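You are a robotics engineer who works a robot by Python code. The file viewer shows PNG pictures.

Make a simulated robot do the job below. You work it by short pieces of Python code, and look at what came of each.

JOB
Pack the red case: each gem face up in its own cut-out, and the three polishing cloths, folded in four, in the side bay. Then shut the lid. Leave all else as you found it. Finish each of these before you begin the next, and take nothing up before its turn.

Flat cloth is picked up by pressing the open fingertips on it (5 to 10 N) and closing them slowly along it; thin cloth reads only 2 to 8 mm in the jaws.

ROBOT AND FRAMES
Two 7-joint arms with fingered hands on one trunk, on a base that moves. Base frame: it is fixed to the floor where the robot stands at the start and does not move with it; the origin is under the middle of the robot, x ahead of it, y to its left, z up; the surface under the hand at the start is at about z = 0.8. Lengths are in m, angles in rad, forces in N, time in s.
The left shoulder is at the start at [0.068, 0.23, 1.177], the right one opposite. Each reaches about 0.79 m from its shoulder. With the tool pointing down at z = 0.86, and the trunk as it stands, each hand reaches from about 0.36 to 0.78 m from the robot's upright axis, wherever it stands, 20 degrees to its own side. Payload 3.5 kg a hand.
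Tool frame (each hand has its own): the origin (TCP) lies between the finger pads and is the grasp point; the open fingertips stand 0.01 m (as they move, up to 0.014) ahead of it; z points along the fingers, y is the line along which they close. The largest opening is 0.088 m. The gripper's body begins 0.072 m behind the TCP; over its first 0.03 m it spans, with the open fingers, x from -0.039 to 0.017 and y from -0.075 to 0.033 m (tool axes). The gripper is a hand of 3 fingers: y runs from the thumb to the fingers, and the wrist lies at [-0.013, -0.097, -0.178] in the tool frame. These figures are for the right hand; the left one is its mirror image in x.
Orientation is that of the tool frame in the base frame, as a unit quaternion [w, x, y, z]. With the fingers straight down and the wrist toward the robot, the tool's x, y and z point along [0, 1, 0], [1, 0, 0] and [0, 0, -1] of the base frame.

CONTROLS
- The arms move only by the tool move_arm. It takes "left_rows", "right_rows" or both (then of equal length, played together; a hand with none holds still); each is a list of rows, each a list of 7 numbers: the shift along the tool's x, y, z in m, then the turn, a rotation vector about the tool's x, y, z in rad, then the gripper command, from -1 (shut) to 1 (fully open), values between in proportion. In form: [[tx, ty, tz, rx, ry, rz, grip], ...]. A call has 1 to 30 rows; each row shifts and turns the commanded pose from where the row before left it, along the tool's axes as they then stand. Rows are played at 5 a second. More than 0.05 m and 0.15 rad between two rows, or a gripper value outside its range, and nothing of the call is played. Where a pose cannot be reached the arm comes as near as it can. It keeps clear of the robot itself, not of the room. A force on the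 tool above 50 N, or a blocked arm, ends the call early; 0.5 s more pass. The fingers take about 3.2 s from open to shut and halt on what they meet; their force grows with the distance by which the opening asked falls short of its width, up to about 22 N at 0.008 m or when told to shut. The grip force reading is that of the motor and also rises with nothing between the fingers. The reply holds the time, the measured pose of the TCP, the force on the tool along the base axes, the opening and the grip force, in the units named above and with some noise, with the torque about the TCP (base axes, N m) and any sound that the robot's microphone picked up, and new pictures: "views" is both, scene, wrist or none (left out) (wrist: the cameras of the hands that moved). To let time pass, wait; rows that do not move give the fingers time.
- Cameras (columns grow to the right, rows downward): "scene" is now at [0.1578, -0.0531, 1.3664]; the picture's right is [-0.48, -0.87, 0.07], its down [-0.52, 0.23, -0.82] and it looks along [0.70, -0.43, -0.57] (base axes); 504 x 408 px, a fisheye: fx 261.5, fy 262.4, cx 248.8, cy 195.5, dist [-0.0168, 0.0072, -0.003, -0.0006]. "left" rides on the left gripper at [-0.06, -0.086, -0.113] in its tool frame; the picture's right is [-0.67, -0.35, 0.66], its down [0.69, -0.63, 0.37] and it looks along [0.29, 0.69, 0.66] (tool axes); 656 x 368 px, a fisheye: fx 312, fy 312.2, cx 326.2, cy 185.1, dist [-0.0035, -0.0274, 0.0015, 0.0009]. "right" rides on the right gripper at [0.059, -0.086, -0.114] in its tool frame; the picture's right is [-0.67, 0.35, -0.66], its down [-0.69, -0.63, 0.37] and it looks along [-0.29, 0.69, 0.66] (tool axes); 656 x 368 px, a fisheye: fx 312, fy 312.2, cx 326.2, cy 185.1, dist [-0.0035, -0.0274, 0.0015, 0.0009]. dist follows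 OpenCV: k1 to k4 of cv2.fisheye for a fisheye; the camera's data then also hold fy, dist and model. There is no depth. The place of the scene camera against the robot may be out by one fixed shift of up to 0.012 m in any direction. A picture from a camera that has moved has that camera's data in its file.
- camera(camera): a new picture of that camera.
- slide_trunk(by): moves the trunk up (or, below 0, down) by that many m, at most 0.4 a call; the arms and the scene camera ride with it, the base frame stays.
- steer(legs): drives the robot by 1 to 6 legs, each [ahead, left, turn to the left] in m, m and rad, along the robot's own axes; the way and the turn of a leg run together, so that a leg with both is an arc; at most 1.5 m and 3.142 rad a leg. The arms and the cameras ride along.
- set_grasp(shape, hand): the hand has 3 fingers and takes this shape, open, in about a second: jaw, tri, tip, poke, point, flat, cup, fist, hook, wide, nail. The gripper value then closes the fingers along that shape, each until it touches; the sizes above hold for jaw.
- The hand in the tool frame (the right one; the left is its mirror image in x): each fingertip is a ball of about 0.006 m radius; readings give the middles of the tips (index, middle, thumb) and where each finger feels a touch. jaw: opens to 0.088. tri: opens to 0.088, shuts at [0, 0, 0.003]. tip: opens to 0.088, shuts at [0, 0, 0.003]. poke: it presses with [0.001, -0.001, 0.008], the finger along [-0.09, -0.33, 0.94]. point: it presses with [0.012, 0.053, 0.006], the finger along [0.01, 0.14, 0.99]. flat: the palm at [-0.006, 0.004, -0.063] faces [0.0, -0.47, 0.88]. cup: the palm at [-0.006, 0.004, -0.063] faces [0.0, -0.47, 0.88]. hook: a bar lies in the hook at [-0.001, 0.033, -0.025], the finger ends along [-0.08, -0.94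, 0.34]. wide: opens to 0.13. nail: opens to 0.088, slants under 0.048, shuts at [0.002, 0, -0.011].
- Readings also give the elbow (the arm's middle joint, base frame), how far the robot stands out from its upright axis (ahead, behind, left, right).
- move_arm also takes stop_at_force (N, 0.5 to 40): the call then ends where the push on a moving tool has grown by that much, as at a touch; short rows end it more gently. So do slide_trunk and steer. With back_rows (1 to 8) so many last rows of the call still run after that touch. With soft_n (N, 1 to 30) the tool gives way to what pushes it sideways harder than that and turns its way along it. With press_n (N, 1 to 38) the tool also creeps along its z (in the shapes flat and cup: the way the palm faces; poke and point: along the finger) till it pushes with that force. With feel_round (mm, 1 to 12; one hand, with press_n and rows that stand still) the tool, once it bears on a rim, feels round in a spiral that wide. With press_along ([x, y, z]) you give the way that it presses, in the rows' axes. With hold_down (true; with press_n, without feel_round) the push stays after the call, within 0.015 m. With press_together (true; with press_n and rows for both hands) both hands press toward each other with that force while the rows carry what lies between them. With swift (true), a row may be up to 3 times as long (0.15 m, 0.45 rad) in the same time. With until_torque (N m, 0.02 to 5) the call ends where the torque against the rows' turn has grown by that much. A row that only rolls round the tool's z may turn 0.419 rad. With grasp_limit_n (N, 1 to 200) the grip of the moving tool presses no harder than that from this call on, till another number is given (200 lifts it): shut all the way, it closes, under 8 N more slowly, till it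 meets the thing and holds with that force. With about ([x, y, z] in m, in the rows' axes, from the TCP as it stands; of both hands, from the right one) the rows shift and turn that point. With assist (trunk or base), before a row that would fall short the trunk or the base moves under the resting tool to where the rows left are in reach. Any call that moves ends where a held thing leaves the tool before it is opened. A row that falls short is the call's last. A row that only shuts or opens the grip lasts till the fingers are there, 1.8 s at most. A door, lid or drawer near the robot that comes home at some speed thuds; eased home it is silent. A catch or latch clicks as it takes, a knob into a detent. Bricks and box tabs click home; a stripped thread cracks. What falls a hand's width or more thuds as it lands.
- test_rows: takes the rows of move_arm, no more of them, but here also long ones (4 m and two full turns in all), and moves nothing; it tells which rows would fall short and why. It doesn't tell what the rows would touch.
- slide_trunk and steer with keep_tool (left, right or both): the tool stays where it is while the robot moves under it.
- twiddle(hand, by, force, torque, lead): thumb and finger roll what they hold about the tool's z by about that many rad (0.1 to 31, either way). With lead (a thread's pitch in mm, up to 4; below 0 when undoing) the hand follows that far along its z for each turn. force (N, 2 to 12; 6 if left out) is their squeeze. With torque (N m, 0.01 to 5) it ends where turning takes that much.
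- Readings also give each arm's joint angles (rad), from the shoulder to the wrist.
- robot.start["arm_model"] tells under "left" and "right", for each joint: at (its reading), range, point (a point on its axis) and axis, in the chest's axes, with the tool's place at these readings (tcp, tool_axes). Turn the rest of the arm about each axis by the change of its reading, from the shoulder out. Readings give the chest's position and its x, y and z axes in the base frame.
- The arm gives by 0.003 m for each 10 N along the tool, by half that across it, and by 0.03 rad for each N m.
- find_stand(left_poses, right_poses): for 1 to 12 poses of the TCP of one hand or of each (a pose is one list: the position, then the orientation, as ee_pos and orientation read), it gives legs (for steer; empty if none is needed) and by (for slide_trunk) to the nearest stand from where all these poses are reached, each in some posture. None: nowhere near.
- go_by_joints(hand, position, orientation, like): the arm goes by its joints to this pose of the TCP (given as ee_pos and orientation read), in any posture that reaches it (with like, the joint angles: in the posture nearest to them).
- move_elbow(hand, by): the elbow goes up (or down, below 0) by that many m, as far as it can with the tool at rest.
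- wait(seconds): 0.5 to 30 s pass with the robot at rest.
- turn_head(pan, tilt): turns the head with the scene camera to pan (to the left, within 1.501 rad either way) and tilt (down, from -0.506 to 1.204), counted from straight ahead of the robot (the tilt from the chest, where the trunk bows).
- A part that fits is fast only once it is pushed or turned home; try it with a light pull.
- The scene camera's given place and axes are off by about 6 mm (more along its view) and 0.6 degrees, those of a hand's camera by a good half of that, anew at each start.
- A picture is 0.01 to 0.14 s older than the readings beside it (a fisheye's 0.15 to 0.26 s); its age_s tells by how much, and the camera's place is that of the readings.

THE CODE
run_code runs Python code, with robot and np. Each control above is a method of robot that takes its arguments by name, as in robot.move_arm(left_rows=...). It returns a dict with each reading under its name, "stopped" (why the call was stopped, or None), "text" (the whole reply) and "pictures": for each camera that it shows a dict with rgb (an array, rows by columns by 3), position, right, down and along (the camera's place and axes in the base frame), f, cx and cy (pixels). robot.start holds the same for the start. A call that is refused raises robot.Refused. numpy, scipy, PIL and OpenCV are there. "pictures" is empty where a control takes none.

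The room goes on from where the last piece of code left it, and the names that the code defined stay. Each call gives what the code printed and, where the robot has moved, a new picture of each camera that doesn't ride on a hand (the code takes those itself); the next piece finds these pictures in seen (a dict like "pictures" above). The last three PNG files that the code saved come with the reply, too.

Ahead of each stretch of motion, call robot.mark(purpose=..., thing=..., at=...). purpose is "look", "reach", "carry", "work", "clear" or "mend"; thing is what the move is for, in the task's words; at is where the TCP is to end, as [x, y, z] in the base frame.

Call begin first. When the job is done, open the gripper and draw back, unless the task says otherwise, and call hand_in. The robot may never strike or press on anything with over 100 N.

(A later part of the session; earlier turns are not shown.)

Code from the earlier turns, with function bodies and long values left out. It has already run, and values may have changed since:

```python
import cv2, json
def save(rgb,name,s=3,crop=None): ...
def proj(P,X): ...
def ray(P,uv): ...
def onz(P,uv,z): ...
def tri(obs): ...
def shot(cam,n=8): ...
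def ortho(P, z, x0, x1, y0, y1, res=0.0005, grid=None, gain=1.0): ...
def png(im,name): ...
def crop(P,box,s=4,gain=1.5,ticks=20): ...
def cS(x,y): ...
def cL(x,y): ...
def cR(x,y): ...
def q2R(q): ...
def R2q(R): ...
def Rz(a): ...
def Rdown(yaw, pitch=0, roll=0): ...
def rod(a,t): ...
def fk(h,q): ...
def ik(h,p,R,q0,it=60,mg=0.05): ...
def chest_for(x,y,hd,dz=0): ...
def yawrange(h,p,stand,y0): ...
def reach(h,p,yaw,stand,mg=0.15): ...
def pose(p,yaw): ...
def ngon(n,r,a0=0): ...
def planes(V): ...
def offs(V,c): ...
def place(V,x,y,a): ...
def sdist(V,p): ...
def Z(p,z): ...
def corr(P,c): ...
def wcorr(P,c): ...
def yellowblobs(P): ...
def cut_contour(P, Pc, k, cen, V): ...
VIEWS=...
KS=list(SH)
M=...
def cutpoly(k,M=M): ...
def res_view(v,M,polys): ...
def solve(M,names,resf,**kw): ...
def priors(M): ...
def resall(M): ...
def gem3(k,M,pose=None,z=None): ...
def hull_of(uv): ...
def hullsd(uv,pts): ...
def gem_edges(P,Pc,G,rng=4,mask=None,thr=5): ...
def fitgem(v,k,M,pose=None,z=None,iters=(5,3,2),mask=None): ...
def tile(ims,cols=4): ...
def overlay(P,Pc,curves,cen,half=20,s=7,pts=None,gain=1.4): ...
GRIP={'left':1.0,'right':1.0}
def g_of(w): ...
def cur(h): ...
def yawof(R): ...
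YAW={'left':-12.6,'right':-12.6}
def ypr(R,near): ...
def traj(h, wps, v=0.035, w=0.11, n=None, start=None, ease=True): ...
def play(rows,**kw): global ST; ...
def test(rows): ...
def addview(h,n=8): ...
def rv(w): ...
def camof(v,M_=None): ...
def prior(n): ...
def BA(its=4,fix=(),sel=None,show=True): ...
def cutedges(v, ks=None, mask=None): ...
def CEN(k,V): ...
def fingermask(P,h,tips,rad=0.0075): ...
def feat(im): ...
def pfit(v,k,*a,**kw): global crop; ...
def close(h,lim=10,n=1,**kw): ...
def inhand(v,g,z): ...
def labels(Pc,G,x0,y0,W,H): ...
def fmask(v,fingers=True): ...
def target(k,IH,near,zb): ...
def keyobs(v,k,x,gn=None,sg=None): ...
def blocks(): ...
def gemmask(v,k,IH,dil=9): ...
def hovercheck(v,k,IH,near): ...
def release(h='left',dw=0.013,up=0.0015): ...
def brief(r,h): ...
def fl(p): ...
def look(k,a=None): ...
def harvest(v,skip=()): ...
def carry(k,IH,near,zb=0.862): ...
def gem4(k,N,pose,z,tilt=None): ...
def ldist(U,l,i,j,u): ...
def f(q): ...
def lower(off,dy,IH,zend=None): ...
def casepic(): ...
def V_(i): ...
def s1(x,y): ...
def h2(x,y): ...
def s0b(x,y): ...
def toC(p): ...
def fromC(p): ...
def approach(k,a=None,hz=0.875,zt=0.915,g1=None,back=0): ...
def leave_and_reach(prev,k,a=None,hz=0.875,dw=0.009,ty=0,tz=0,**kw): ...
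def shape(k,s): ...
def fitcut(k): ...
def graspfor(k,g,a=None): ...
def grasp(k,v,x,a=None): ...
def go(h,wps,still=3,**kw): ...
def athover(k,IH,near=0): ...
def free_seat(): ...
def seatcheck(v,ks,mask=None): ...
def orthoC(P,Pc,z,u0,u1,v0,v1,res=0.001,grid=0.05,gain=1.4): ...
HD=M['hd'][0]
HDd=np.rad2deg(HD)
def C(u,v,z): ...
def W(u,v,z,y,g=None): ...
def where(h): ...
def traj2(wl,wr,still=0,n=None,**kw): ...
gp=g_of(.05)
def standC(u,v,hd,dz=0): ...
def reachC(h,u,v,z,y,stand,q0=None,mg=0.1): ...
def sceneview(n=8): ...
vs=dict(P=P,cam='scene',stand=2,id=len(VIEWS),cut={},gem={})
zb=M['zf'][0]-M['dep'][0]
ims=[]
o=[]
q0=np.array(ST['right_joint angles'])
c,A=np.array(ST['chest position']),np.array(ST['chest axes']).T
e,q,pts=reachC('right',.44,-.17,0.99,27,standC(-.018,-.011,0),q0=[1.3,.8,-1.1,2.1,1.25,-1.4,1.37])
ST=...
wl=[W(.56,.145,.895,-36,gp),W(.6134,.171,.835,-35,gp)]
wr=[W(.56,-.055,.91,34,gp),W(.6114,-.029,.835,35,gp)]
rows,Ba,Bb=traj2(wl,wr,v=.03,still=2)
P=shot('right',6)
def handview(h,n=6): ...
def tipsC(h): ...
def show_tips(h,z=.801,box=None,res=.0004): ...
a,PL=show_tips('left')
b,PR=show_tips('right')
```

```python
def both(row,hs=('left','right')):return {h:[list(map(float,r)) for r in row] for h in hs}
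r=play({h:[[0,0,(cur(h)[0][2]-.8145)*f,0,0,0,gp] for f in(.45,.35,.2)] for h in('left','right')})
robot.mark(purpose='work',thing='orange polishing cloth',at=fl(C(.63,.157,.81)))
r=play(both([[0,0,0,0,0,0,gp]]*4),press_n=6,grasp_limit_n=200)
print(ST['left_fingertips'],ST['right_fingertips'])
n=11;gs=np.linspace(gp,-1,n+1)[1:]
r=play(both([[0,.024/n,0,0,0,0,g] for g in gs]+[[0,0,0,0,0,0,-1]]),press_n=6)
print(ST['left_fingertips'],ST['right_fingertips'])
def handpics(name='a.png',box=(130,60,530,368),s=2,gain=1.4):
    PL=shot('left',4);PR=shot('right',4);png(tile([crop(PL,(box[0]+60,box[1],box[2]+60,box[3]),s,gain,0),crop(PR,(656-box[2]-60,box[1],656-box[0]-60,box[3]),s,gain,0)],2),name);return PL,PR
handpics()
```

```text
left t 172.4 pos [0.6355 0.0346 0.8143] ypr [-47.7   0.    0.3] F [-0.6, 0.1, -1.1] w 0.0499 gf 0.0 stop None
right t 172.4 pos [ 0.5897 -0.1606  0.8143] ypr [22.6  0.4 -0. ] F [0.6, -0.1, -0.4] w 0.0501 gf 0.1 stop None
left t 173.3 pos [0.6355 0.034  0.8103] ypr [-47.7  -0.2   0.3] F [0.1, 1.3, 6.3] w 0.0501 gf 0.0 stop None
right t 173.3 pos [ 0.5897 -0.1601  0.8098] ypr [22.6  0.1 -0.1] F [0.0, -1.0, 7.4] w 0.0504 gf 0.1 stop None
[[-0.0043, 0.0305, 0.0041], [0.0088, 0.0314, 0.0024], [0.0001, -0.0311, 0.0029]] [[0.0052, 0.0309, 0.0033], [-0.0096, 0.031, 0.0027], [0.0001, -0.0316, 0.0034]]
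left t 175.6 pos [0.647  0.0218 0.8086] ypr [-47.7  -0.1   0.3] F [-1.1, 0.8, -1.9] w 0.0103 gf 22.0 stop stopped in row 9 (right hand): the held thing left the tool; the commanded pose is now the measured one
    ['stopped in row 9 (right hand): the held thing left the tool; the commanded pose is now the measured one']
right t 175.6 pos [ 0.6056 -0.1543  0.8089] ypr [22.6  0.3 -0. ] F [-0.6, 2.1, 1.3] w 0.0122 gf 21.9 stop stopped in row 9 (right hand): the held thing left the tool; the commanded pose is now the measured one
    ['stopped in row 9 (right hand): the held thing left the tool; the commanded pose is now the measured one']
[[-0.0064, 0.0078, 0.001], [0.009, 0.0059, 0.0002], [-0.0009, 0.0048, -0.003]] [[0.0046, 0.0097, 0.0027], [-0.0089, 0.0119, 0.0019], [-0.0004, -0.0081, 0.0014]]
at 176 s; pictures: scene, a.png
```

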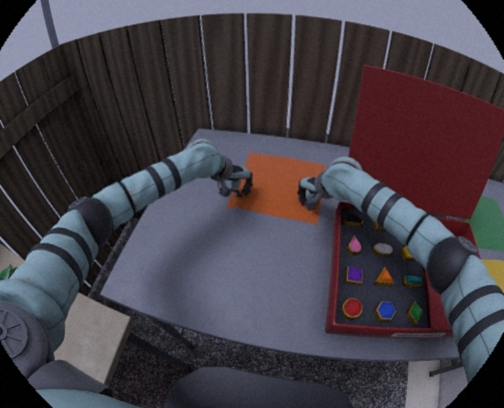

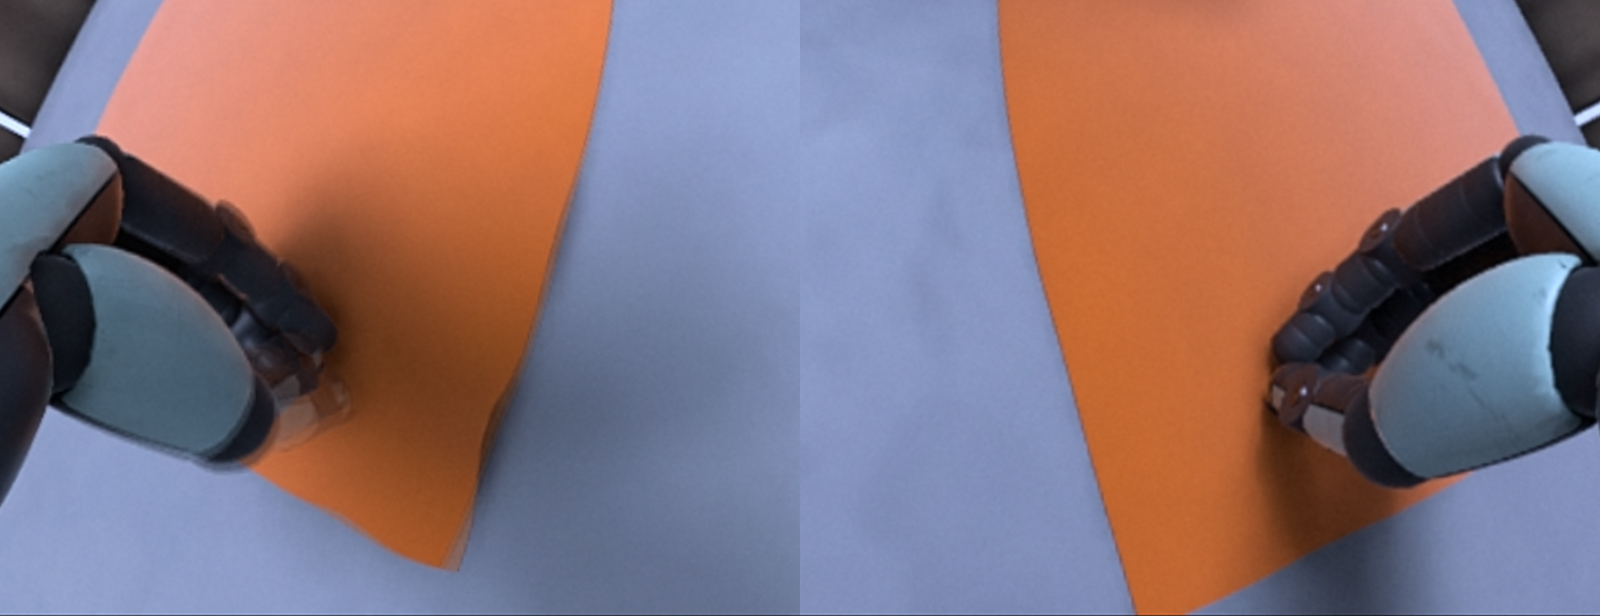

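```python
ST=robot.wait(seconds=0.5);brief(ST,'left');brief(ST,'right');print(ST['left_fingertips'],ST['right_fingertips'])
PL,PR=handpics(box=(200,100,460,368),s=3,gain=1.8)
a,_=show_tips('left');b,_=show_tips('right');png(tile([a,b],2),'b.png')
```

```text
left t 176.8 pos [0.6469 0.0216 0.8106] ypr [-47.7  -0.1   0.3] F [-1.8, 1.6, 1.6] w 0.0083 gf 0.0 stop None
right t 176.8 pos [ 0.6052 -0.1541  0.8098] ypr [22.6  0.2  0. ] F [-0.8, 0.6, 5.0] w 0.0097 gf 0.0 stop None
[[-0.0045, 0.0099, 0.0044], [0.0089, 0.0105, 0.0031], [-0.0008, -0.0111, 0.0031]] [[0.0046, 0.0101, 0.0034], [-0.0086, 0.0096, 0.0027], [-0.0001, -0.0114, 0.0023]]
at 177 s; pictures: scene, a.png, b.png
```

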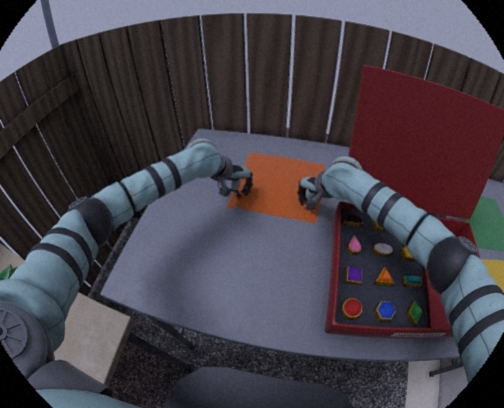

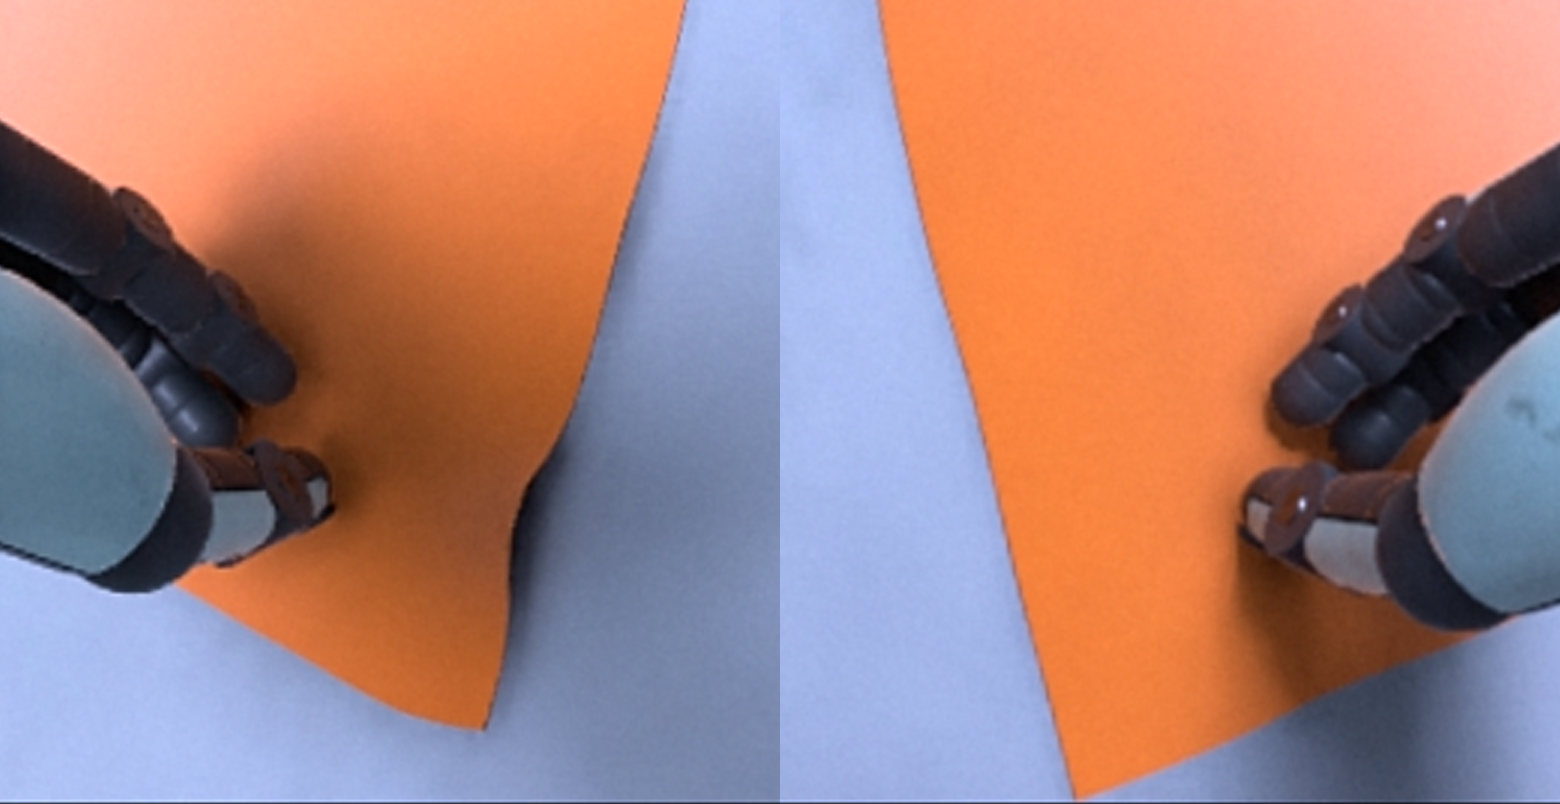

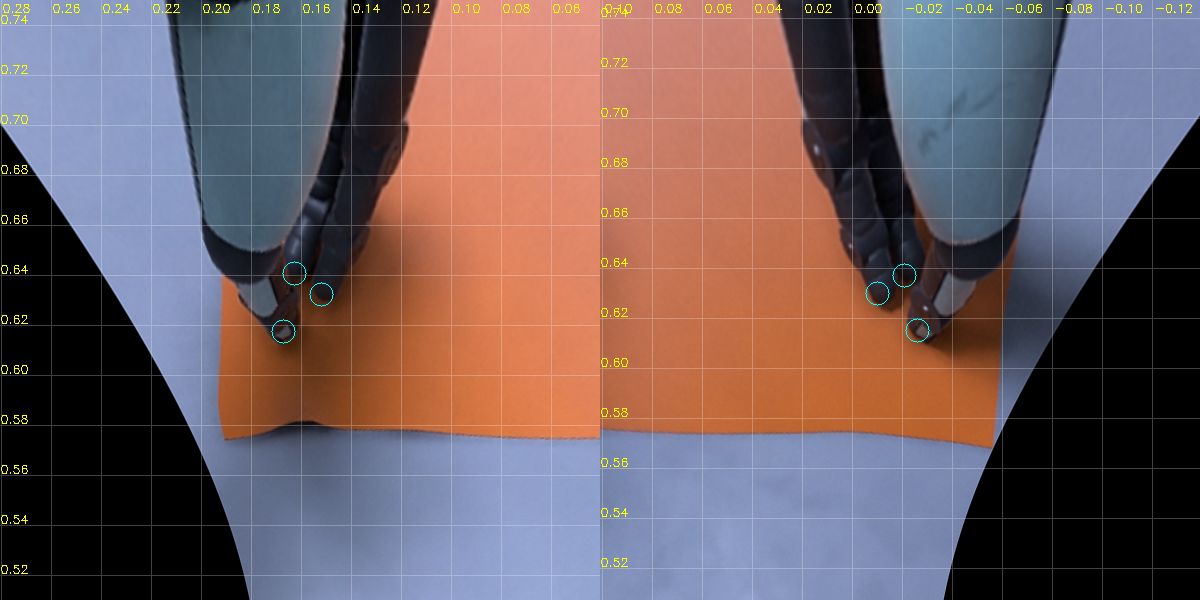

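```python
def shiftrows(h,dC,n,g=None,ease=(1,1)):
    p,R=cur(h);d=R.T@fromC(dC);d[2]=0
    i=np.arange(n);vv=np.ones(n)
    if ease[0]:vv=np.minimum(vv,(i+.8)/2.2)
    if ease[1]:vv=np.minimum(vv,(n-i-.3)/2.2)
    vv/=vv.sum();return [[float(d[0]*f),float(d[1]*f),0.,0,0,0,GRIP[h] if g is None else g] for f in vv]
GRIP['left']=GRIP['right']=g_of(.009)
robot.mark(purpose='work',thing='orange polishing cloth',at=fl(C(.38,.19,.81)))
r=play({h:[[0.,0,0,0,0,0,GRIP[h]]]+shiftrows(h,[-.06,.008,0],5) for h in('left','right')},press_n=4)
P,Pc=sceneview(4);png(orthoC(P,Pc,.801,.2,1.0,-.3,.5),'b.png');handpics()
```

```text
left t 178.5 pos [0.5911 0.0418 0.8105] ypr [-47.7  -0.2   0.3] F [-0.4, 0.0, 5.4] w 0.0078 gf 0.0 stop None
right t 178.5 pos [ 0.5486 -0.1335  0.8102] ypr [22.6  0.2  0. ] F [1.6, 1.0, 2.3] w 0.0108 gf 0.0 stop None
at 179 s; pictures: scene, b.png, a.png
```

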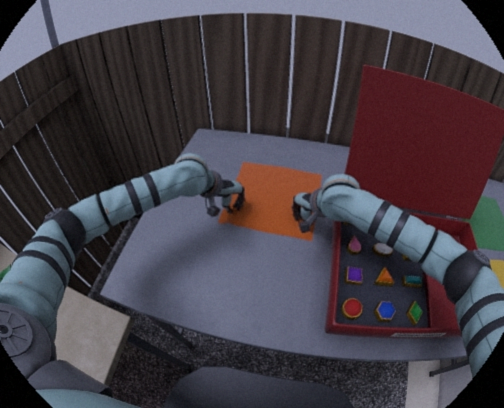

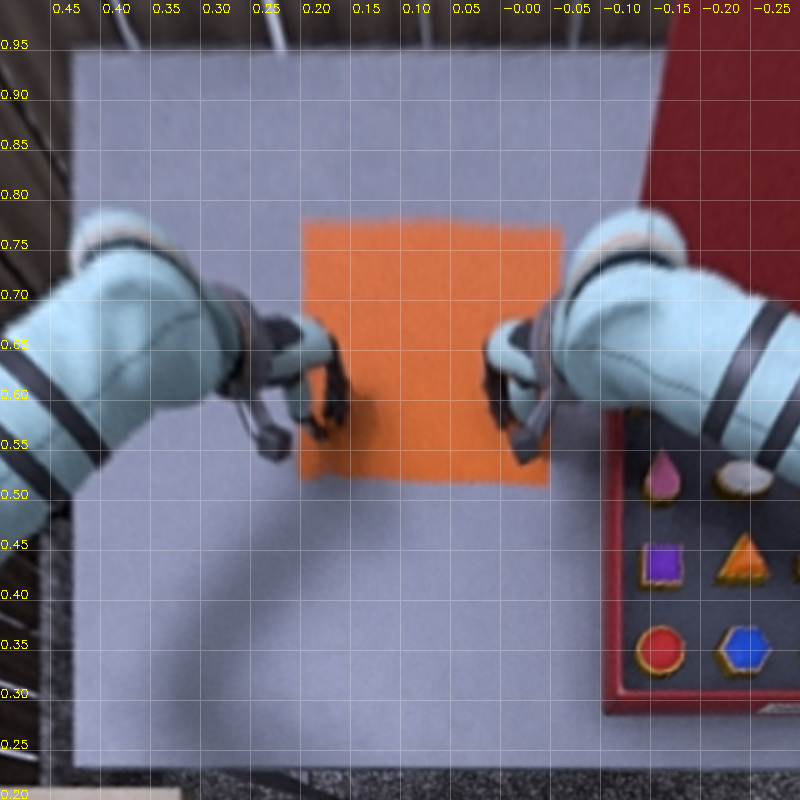

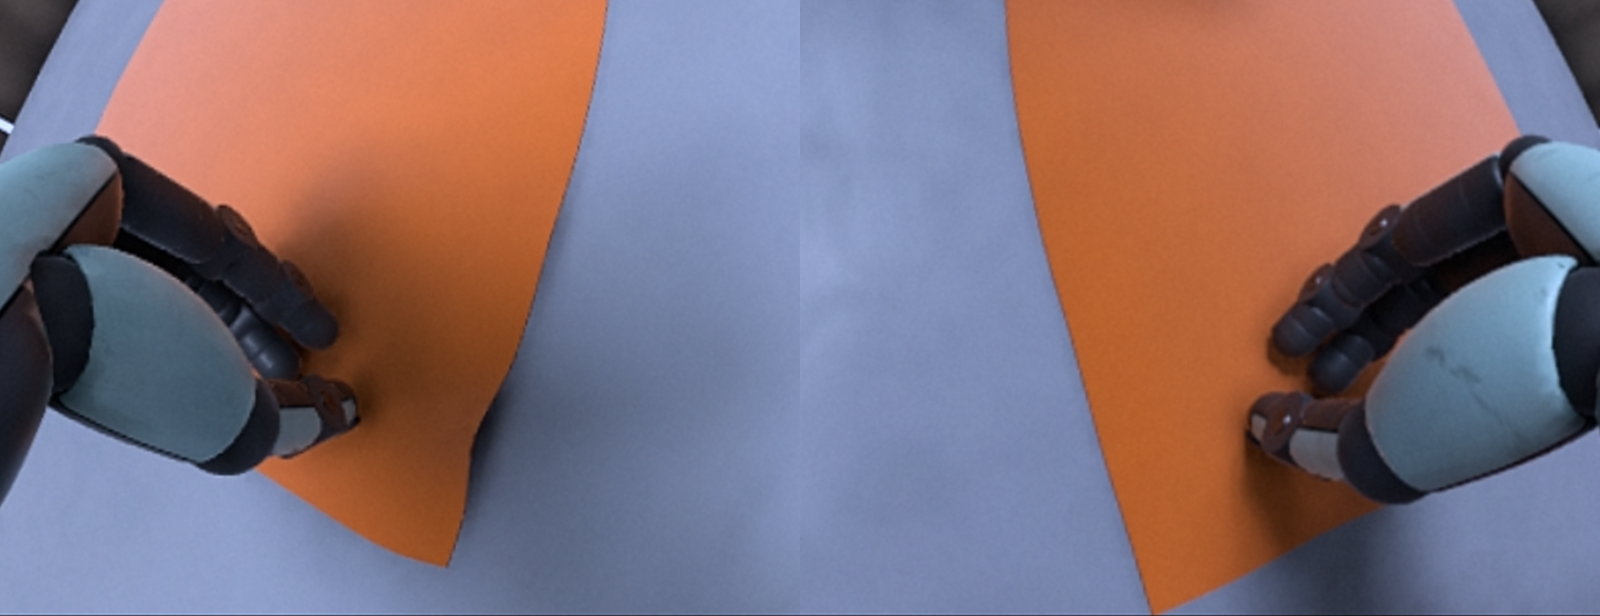

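```python
r=play({'left':shiftrows('left',[-.193,.02,0],11),'right':shiftrows('right',[-.186,.017,0],11)},press_n=4)
print(where('left'),where('right'))
P,Pc=sceneview(4);png(orthoC(P,Pc,.801,.2,1.0,-.3,.5),'b.png')
a,_=show_tips('left',box=(.28,.66,-.1,.3),res=.0006);b,_=show_tips('right',box=(.28,.66,-.1,.3),res=.0006);png(tile([a,b],2),'a.png')
```

```text
left t 181.3 pos [0.407  0.1037 0.8103] ypr [-47.7  -0.2   0.4] F [0.3, 1.0, 4.6] w 0.0094 gf 0.1 stop None
right t 181.3 pos [ 0.371  -0.0762  0.8108] ypr [22.4  0.2  0. ] F [1.1, -0.1, 6.5] w 0.0076 gf 0.1 stop None
(array([0.3749, 0.1893, 0.8103]), array([-35.2032,  -0.1653,   0.4273])) (array([0.3787, 0.0059, 0.8108]), array([34.9214,  0.159 ,  0.0315]))
at 181 s; pictures: scene, b.png, a.png
```

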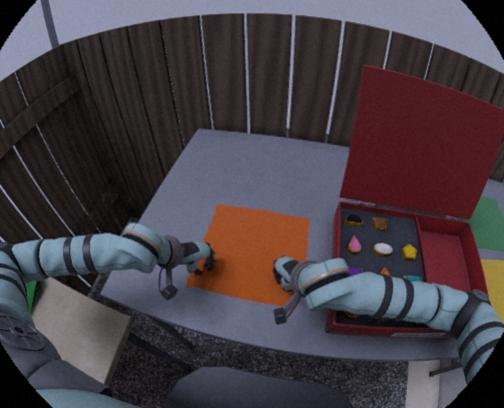

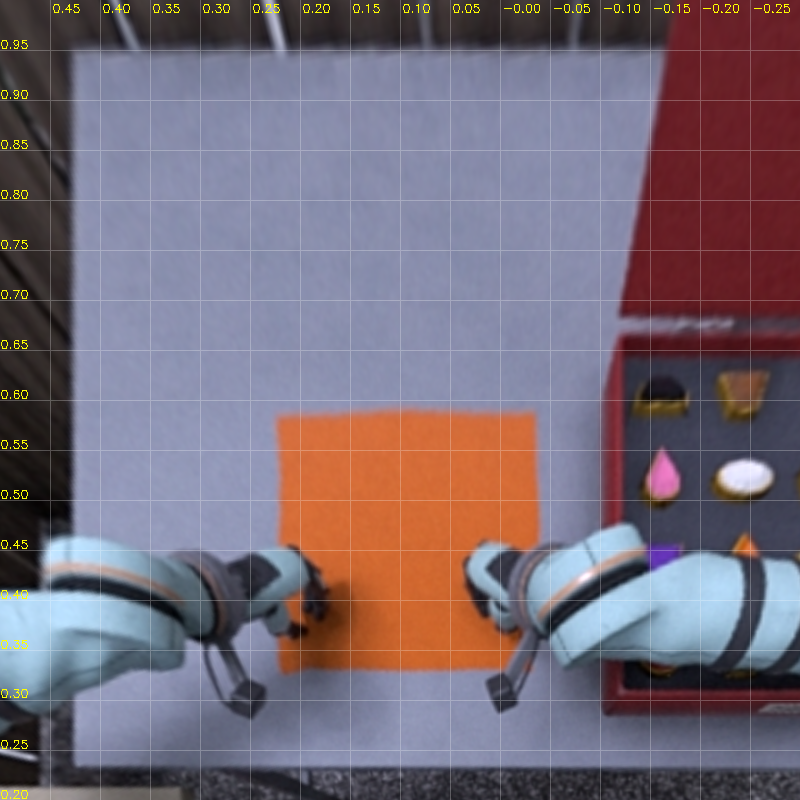

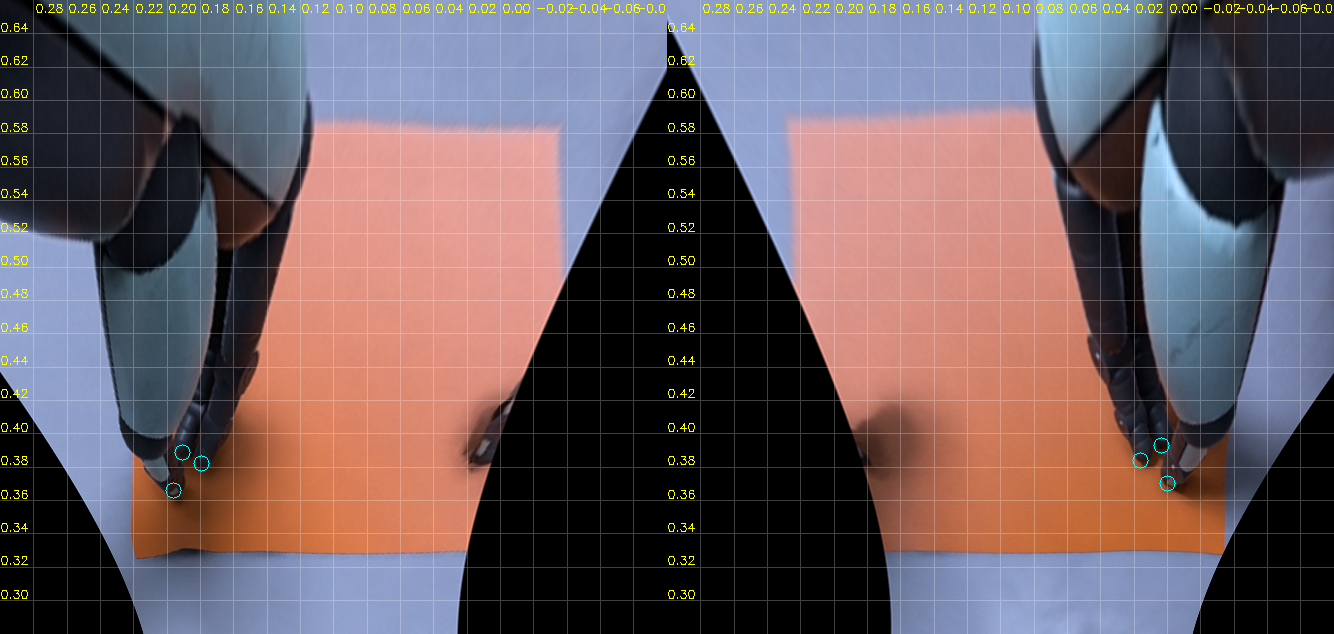

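```python
robot.mark(purpose='reach',thing='orange polishing cloth',at=fl(C(.458,.194,.81)))
pl,pr=where('left')[0],where('right')[0];g0=GRIP['left']
wl=[W(pl[0]+.004,pl[1],.826,-33,g0),W(.43,.193,.836,(-14,-.5),1.),W(.458,.194,.815,(-6,-.7),1.)]
wr=[W(pr[0]+.004,pr[1],.826,33,g0),W(.43,-.004,.836,(14,-.5),1.),W(.458,-.007,.815,(6,-.7),1.)]
rows,Ba,Bb=traj2(wl,wr,n=14)
for h in rows:
    for i,r_ in enumerate(rows[h]):r_[6]=g0 if i<2 else 1.
print(test(rows));r=play(rows)
r=play(both([[0,0,0,0,0,0,1.]]))
r=play(both([[0,0,0,0,0,0,1.]]*4),press_n=8)
print(ST['left_fingertips'],ST['right_fingertips'],where('left'),where('right'))
robot.mark(purpose='work',thing='orange polishing cloth',at=fl(C(.458,.194,.81)))
r=play(both([[0,0,0,0,0,0,g] for g in np.linspace(1,0,9)[1:]]),press_n=8)
print(ST['left_fingertips'],ST['right_fingertips']);handpics()
```

```text
every row is in reach
left fingertips at the last pose, as now bent (base frame): [[0.497, 0.082, 0.809], [0.5, 0.096, 0.809], [0.478, 0.094, 0.809]]
right fingertips at the last pose, as now bent (base frame): [[0.456, -0.103, 0.808], [0.454, -0.118, 0.809], [0.434, -0.105, 0.809]]
left t 184.6 pos [0.488  0.0911 0.812 ] ypr [-18.4  -0.7  -0.4] F [-2.0, -0.2, -0.1] w 0.0807 gf 0.0 stop None
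right t 184.6 pos [ 0.4449 -0.1058  0.8122] ypr [-6.2 -0.6  0.1] F [-0.9, 1.0, -1.2] w 0.0853 gf 0.0 stop None
left t 185.0 pos [0.4881 0.0912 0.8119] ypr [-18.4  -0.7  -0.4] F [-1.9, -0.1, 0.1] w 0.0807 gf 0.0 stop None
right t 185.0 pos [ 0.4449 -0.1057  0.8123] ypr [-6.2 -0.6  0.1] F [-0.7, 1.0, -1.2] w 0.0853 gf 0.1 stop None
left t 186.1 pos [0.4885 0.0905 0.8084] ypr [-18.4  -1.2  -0.1] F [-0.8, 0.1, 7.6] w 0.0803 gf 0.1 stop None
right t 186.1 pos [ 0.4449 -0.1059  0.8088] ypr [-6.2 -1.1  0.1] F [-0.3, 0.1, 8.6] w 0.0856 gf 0.0 stop None
[[-0.0053, 0.0492, 0.0027], [0.0087, 0.0499, 0.0021], [-0.0003, -0.0503, 0.0007]] [[0.0056, 0.0496, 0.0024], [-0.0087, 0.0513, 0.0023], [0.0004, -0.0508, 0.0008]] (array([0.4574, 0.194 , 0.8084]), array([-5.8982, -1.1716, -0.1387])) (array([ 0.4573, -0.0072,  0.8088]), array([ 6.3297, -1.1329,  0.061 ]))
left t 193.3 pos [0.4889 0.0904 0.8091] ypr [-18.4  -1.1  -0.2] F [-0.3, 1.5, 10.6] w 0.0216 gf 0.8 stop None
right t 193.3 pos [ 0.4442 -0.1053  0.8102] ypr [-6.  -0.4  0.3] F [-2.3, 1.0, 7.3] w 0.0414 gf 4.9 stop None
[[-0.0055, 0.0144, 0.0024], [0.0087, 0.0182, 0.0021], [-0.0006, -0.0113, 0.0015]] [[0.0056, 0.0249, 0.0028], [-0.009, 0.027, 0.0032], [0.0003, -0.0259, 0.0015]]
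at 194 s; pictures: scene, a.png
```

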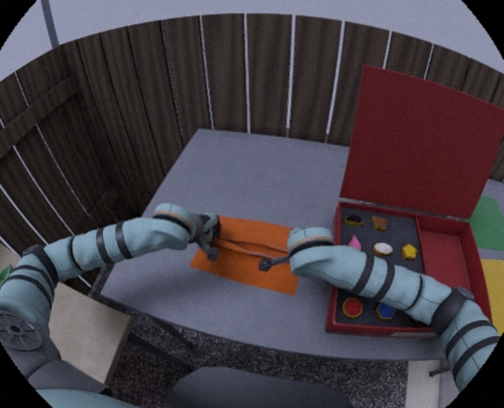

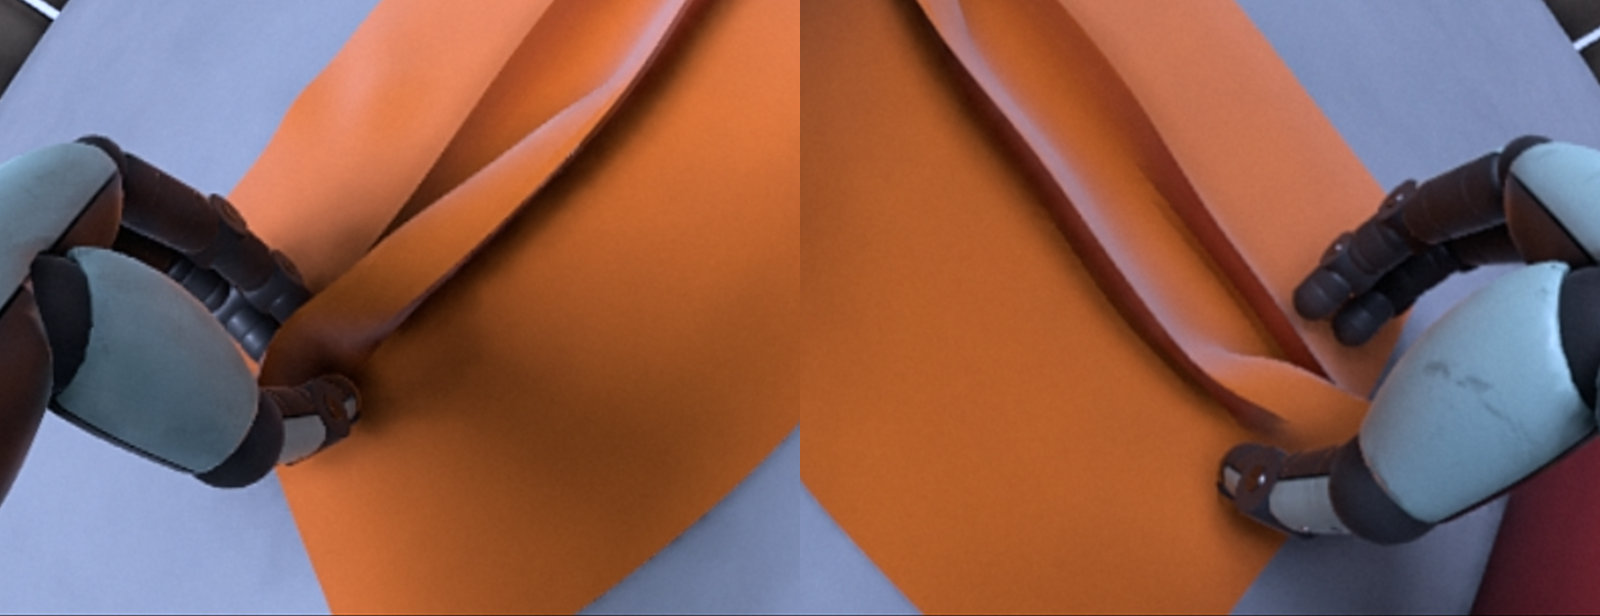

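```python
r=play(both([[0,0,0,0,0,0,-1.]]*2),press_n=6)
print(ST['left_fingertips'],ST['right_fingertips'],where('left'),where('right'));handpics()
P,Pc=sceneview(4);png(crop(P,(160,180,340,330),6,1.4),'b.png')
```

```text
left t 194.7 pos [0.4884 0.0897 0.8083] ypr [-18.5  -0.9  -0.3] F [-2.4, -1.1, 5.0] w 0.0117 gf 21.5 stop None
right t 194.7 pos [ 0.4452 -0.1052  0.8087] ypr [-6.  -0.8  0.2] F [0.5, 1.7, 4.0] w 0.0147 gf 22.5 stop None
[[-0.0025, 0.0089, 0.0026], [0.0095, 0.01, 0.0012], [0.0, -0.0031, -0.0012]] [[0.0049, 0.0103, 0.0027], [-0.0085, 0.0113, 0.0006], [0.0018, -0.0018, -0.0022]] (array([0.4574, 0.1932, 0.8083]), array([-6.0569, -0.8779, -0.3492])) (array([ 0.4574, -0.0064,  0.8087]), array([ 6.4907, -0.8008,  0.2043]))
at 196 s; pictures: scene, a.png, b.png
```

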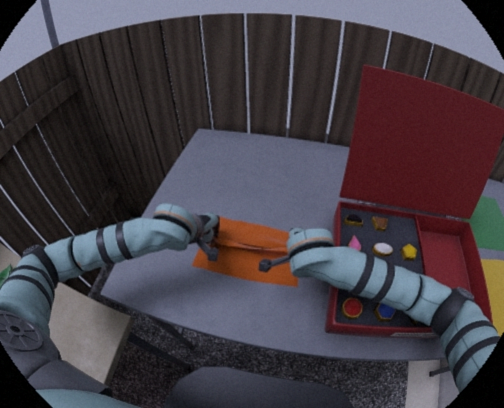

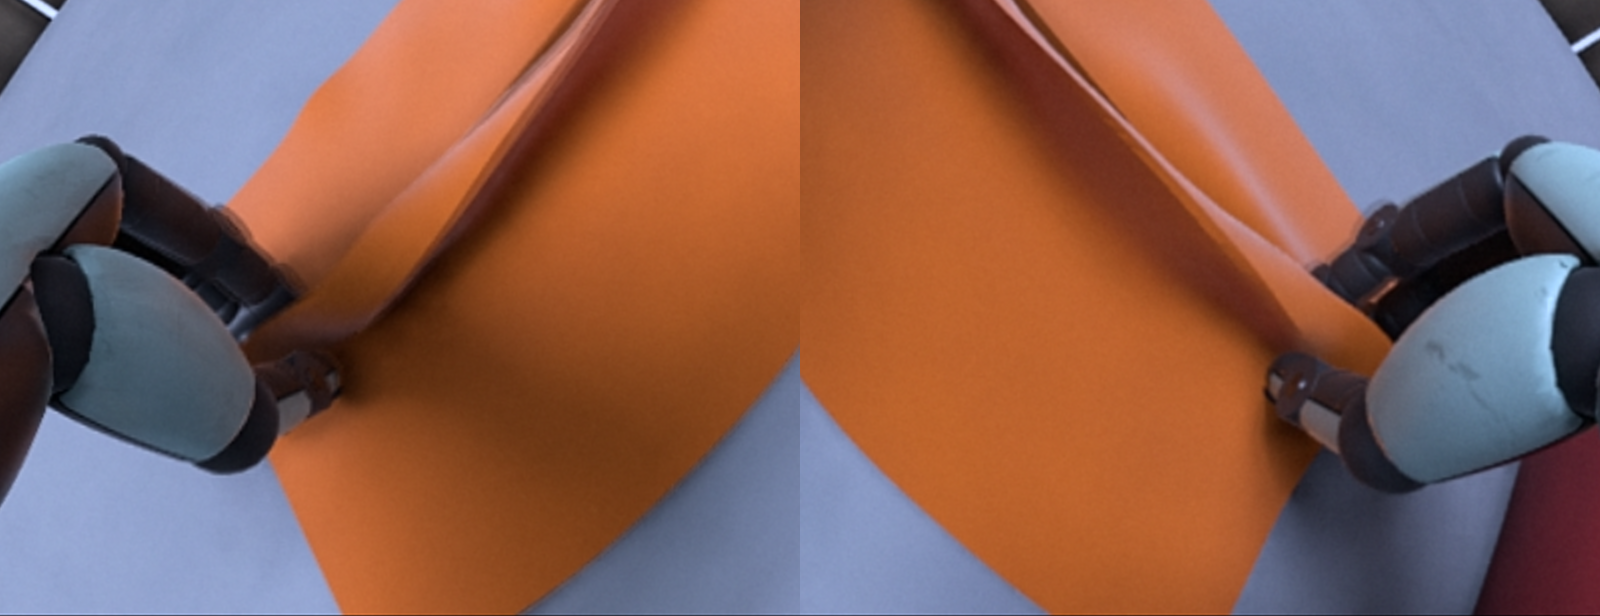

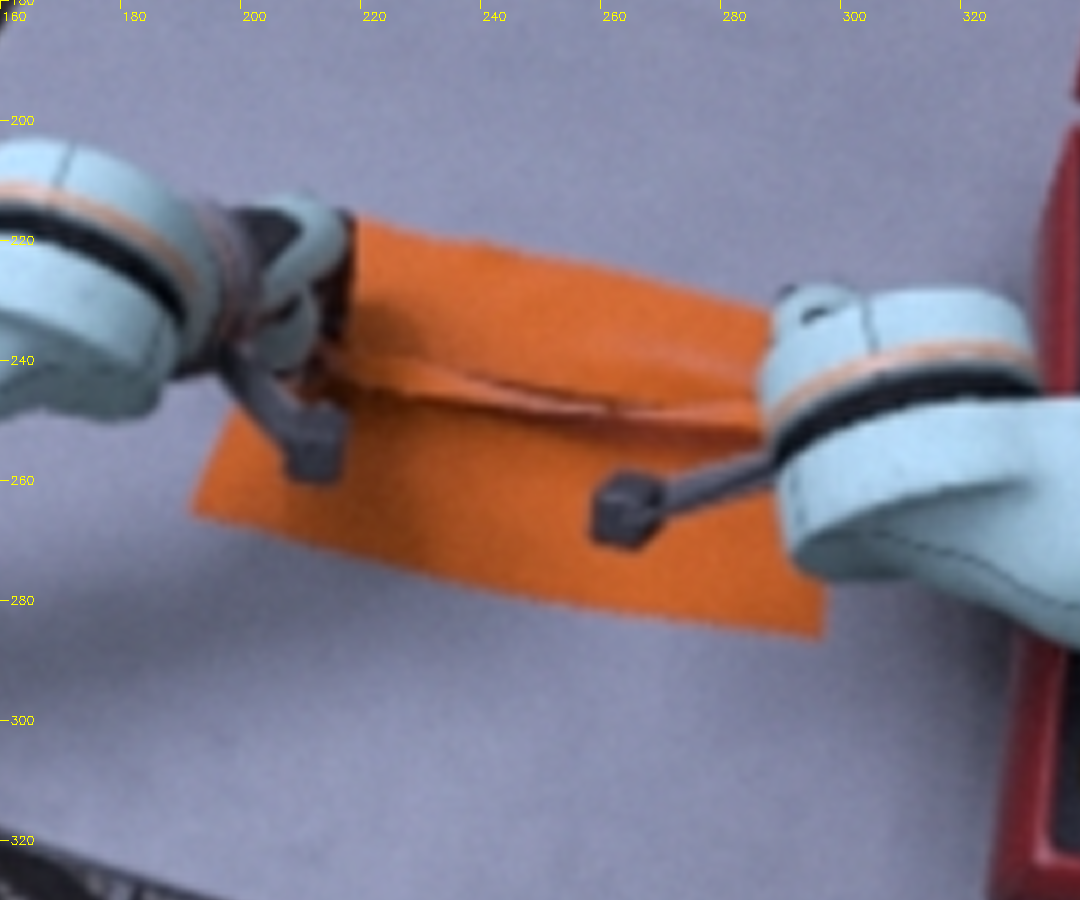

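```python
GRIP['left']=GRIP['right']=-1.
wl=[W(.455,.194,.845,-6),W(.42,.195,.925,(-6,10))];wr=[W(.455,-.007,.845,6),W(.42,-.008,.925,(6,10))]
rows,_,_=traj2(wl,wr,v=.018,still=3);print(len(rows['left']),test(rows));r=play(rows)
print(ST['left_fingertips'],ST['right_fingertips']);handpics(box=(60,0,596,368),s=1)
P,Pc=sceneview(4);png(crop(P,(140,150,360,330),6,1.4),'b.png')
```

```text
11 every row is in reach
left fingertips at the last pose, as now bent (base frame): [[0.459, 0.097, 0.919], [0.462, 0.106, 0.919], [0.449, 0.103, 0.923]]
right fingertips at the last pose, as now bent (base frame): [[0.418, -0.094, 0.918], [0.416, -0.11, 0.919], [0.407, -0.097, 0.924]]
left t 198.8 pos [0.4529 0.1    0.9227] ypr [-18.3  10.3   0.1] F [-1.5, -1.9, -1.9] w 0.0046 gf 22.1 stop None
right t 198.8 pos [ 0.4093 -0.099   0.9224] ypr [-6.9 10.1 -0.2] F [0.5, 1.5, -0.3] w 0.0039 gf 22.4 stop None
[[-0.0036, 0.008, 0.0027], [0.0094, 0.0068, 0.0016], [-0.0004, -0.004, 0.0008]] [[0.0035, 0.0099, 0.0044], [-0.0099, 0.0067, 0.0024], [0.0011, 0.0004, -0.001]]
at 201 s; pictures: scene, a.png, b.png
```

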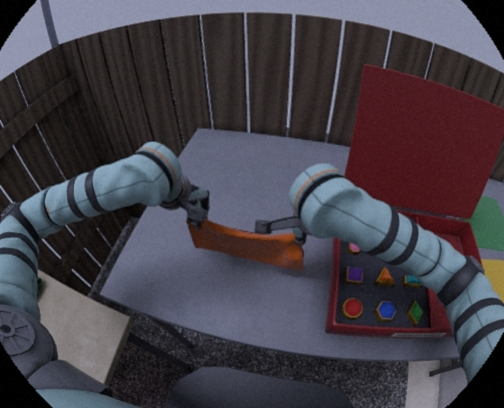

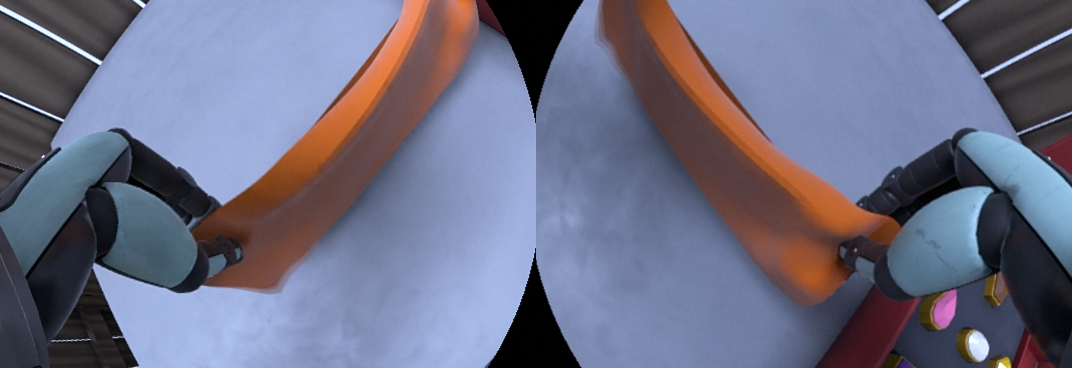

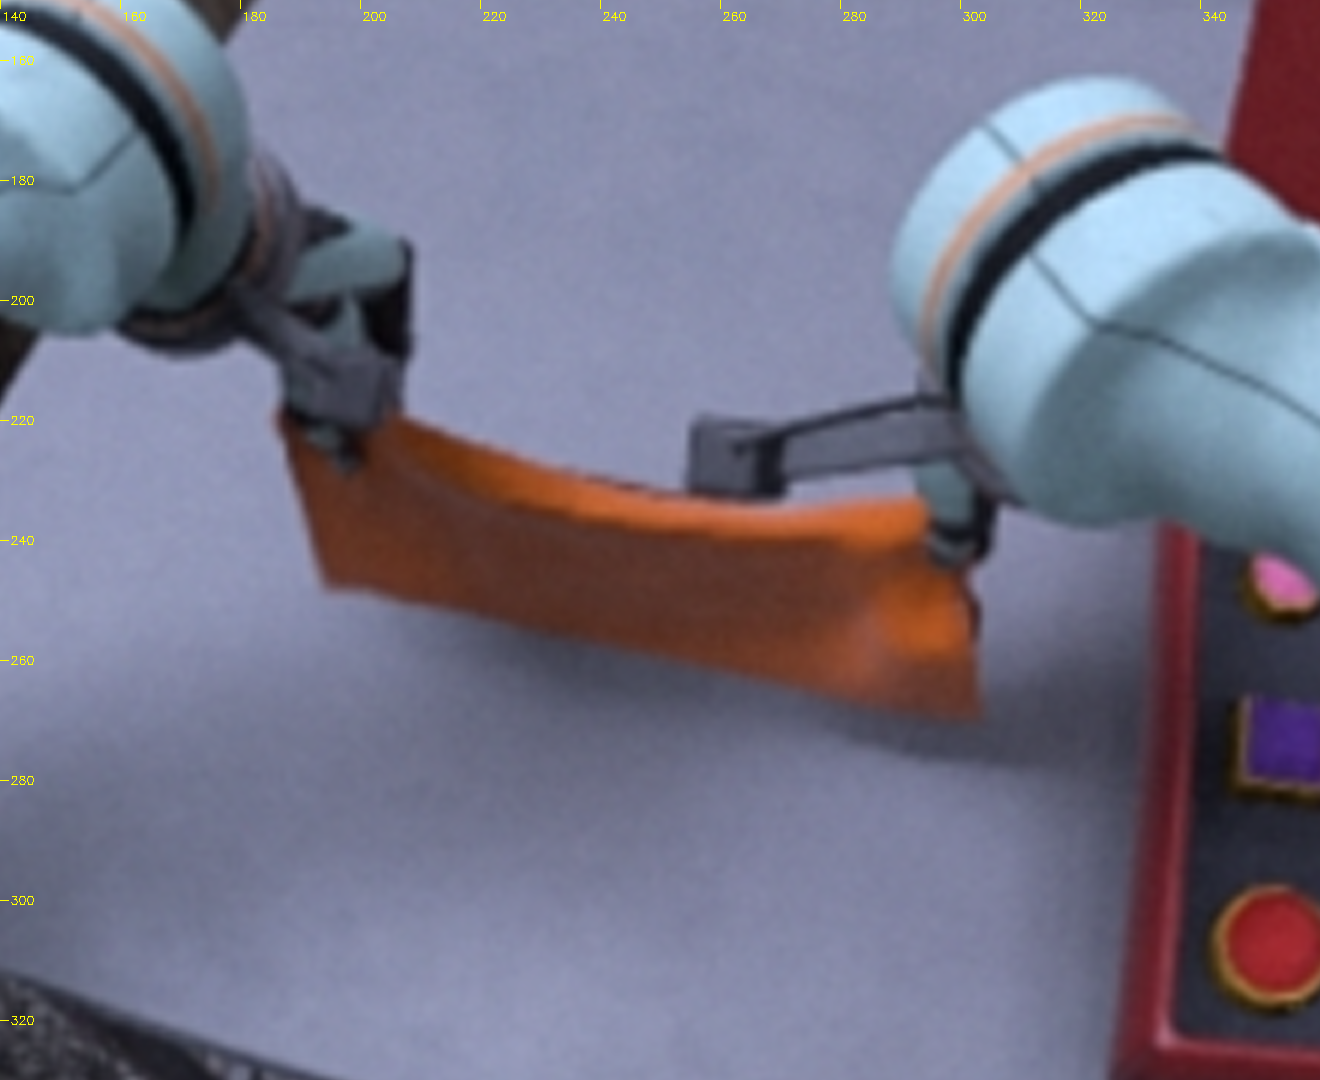

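```python
PL,PR=handpics(box=(130,0,530,368),s=2,gain=1.6)
P,Pc=sceneview(4);png(crop(P,(170,190,330,290),8,1.6),'b.png')
wl=[W(.50,.18,.925,(-8,4)),W(.555,.170,.915,(-8,0))];wr=[W(.50,-.025,.925,(8,4)),W(.555,-.035,.915,(8,0))]
wl+=[W(.53,.170,.87,(-8,-3)),W(.485,.170,.832,(-8,-8)),W(.455,.170,.818,(-8,-10))];wr+=[W(.53,-.035,.87,(8,-3)),W(.485,-.035,.832,(8,-8)),W(.455,-.035,.818,(8,-10))]
rows,_,_=traj2(wl+[W(.39,.17,.84,(-12,0))],wr+[W(.39,-.035,.84,(12,0))],v=.02);print(len(rows['left']),test(rows))
```

```text
21 every row is in reach
left fingertips at the last pose, as now bent (base frame): [[0.422, 0.074, 0.837], [0.427, 0.087, 0.838], [0.414, 0.082, 0.839]]
right fingertips at the last pose, as now bent (base frame): [[0.383, -0.115, 0.836], [0.379, -0.129, 0.838], [0.373, -0.118, 0.841]]
at 208 s; pictures: scene, a.png, b.png
```

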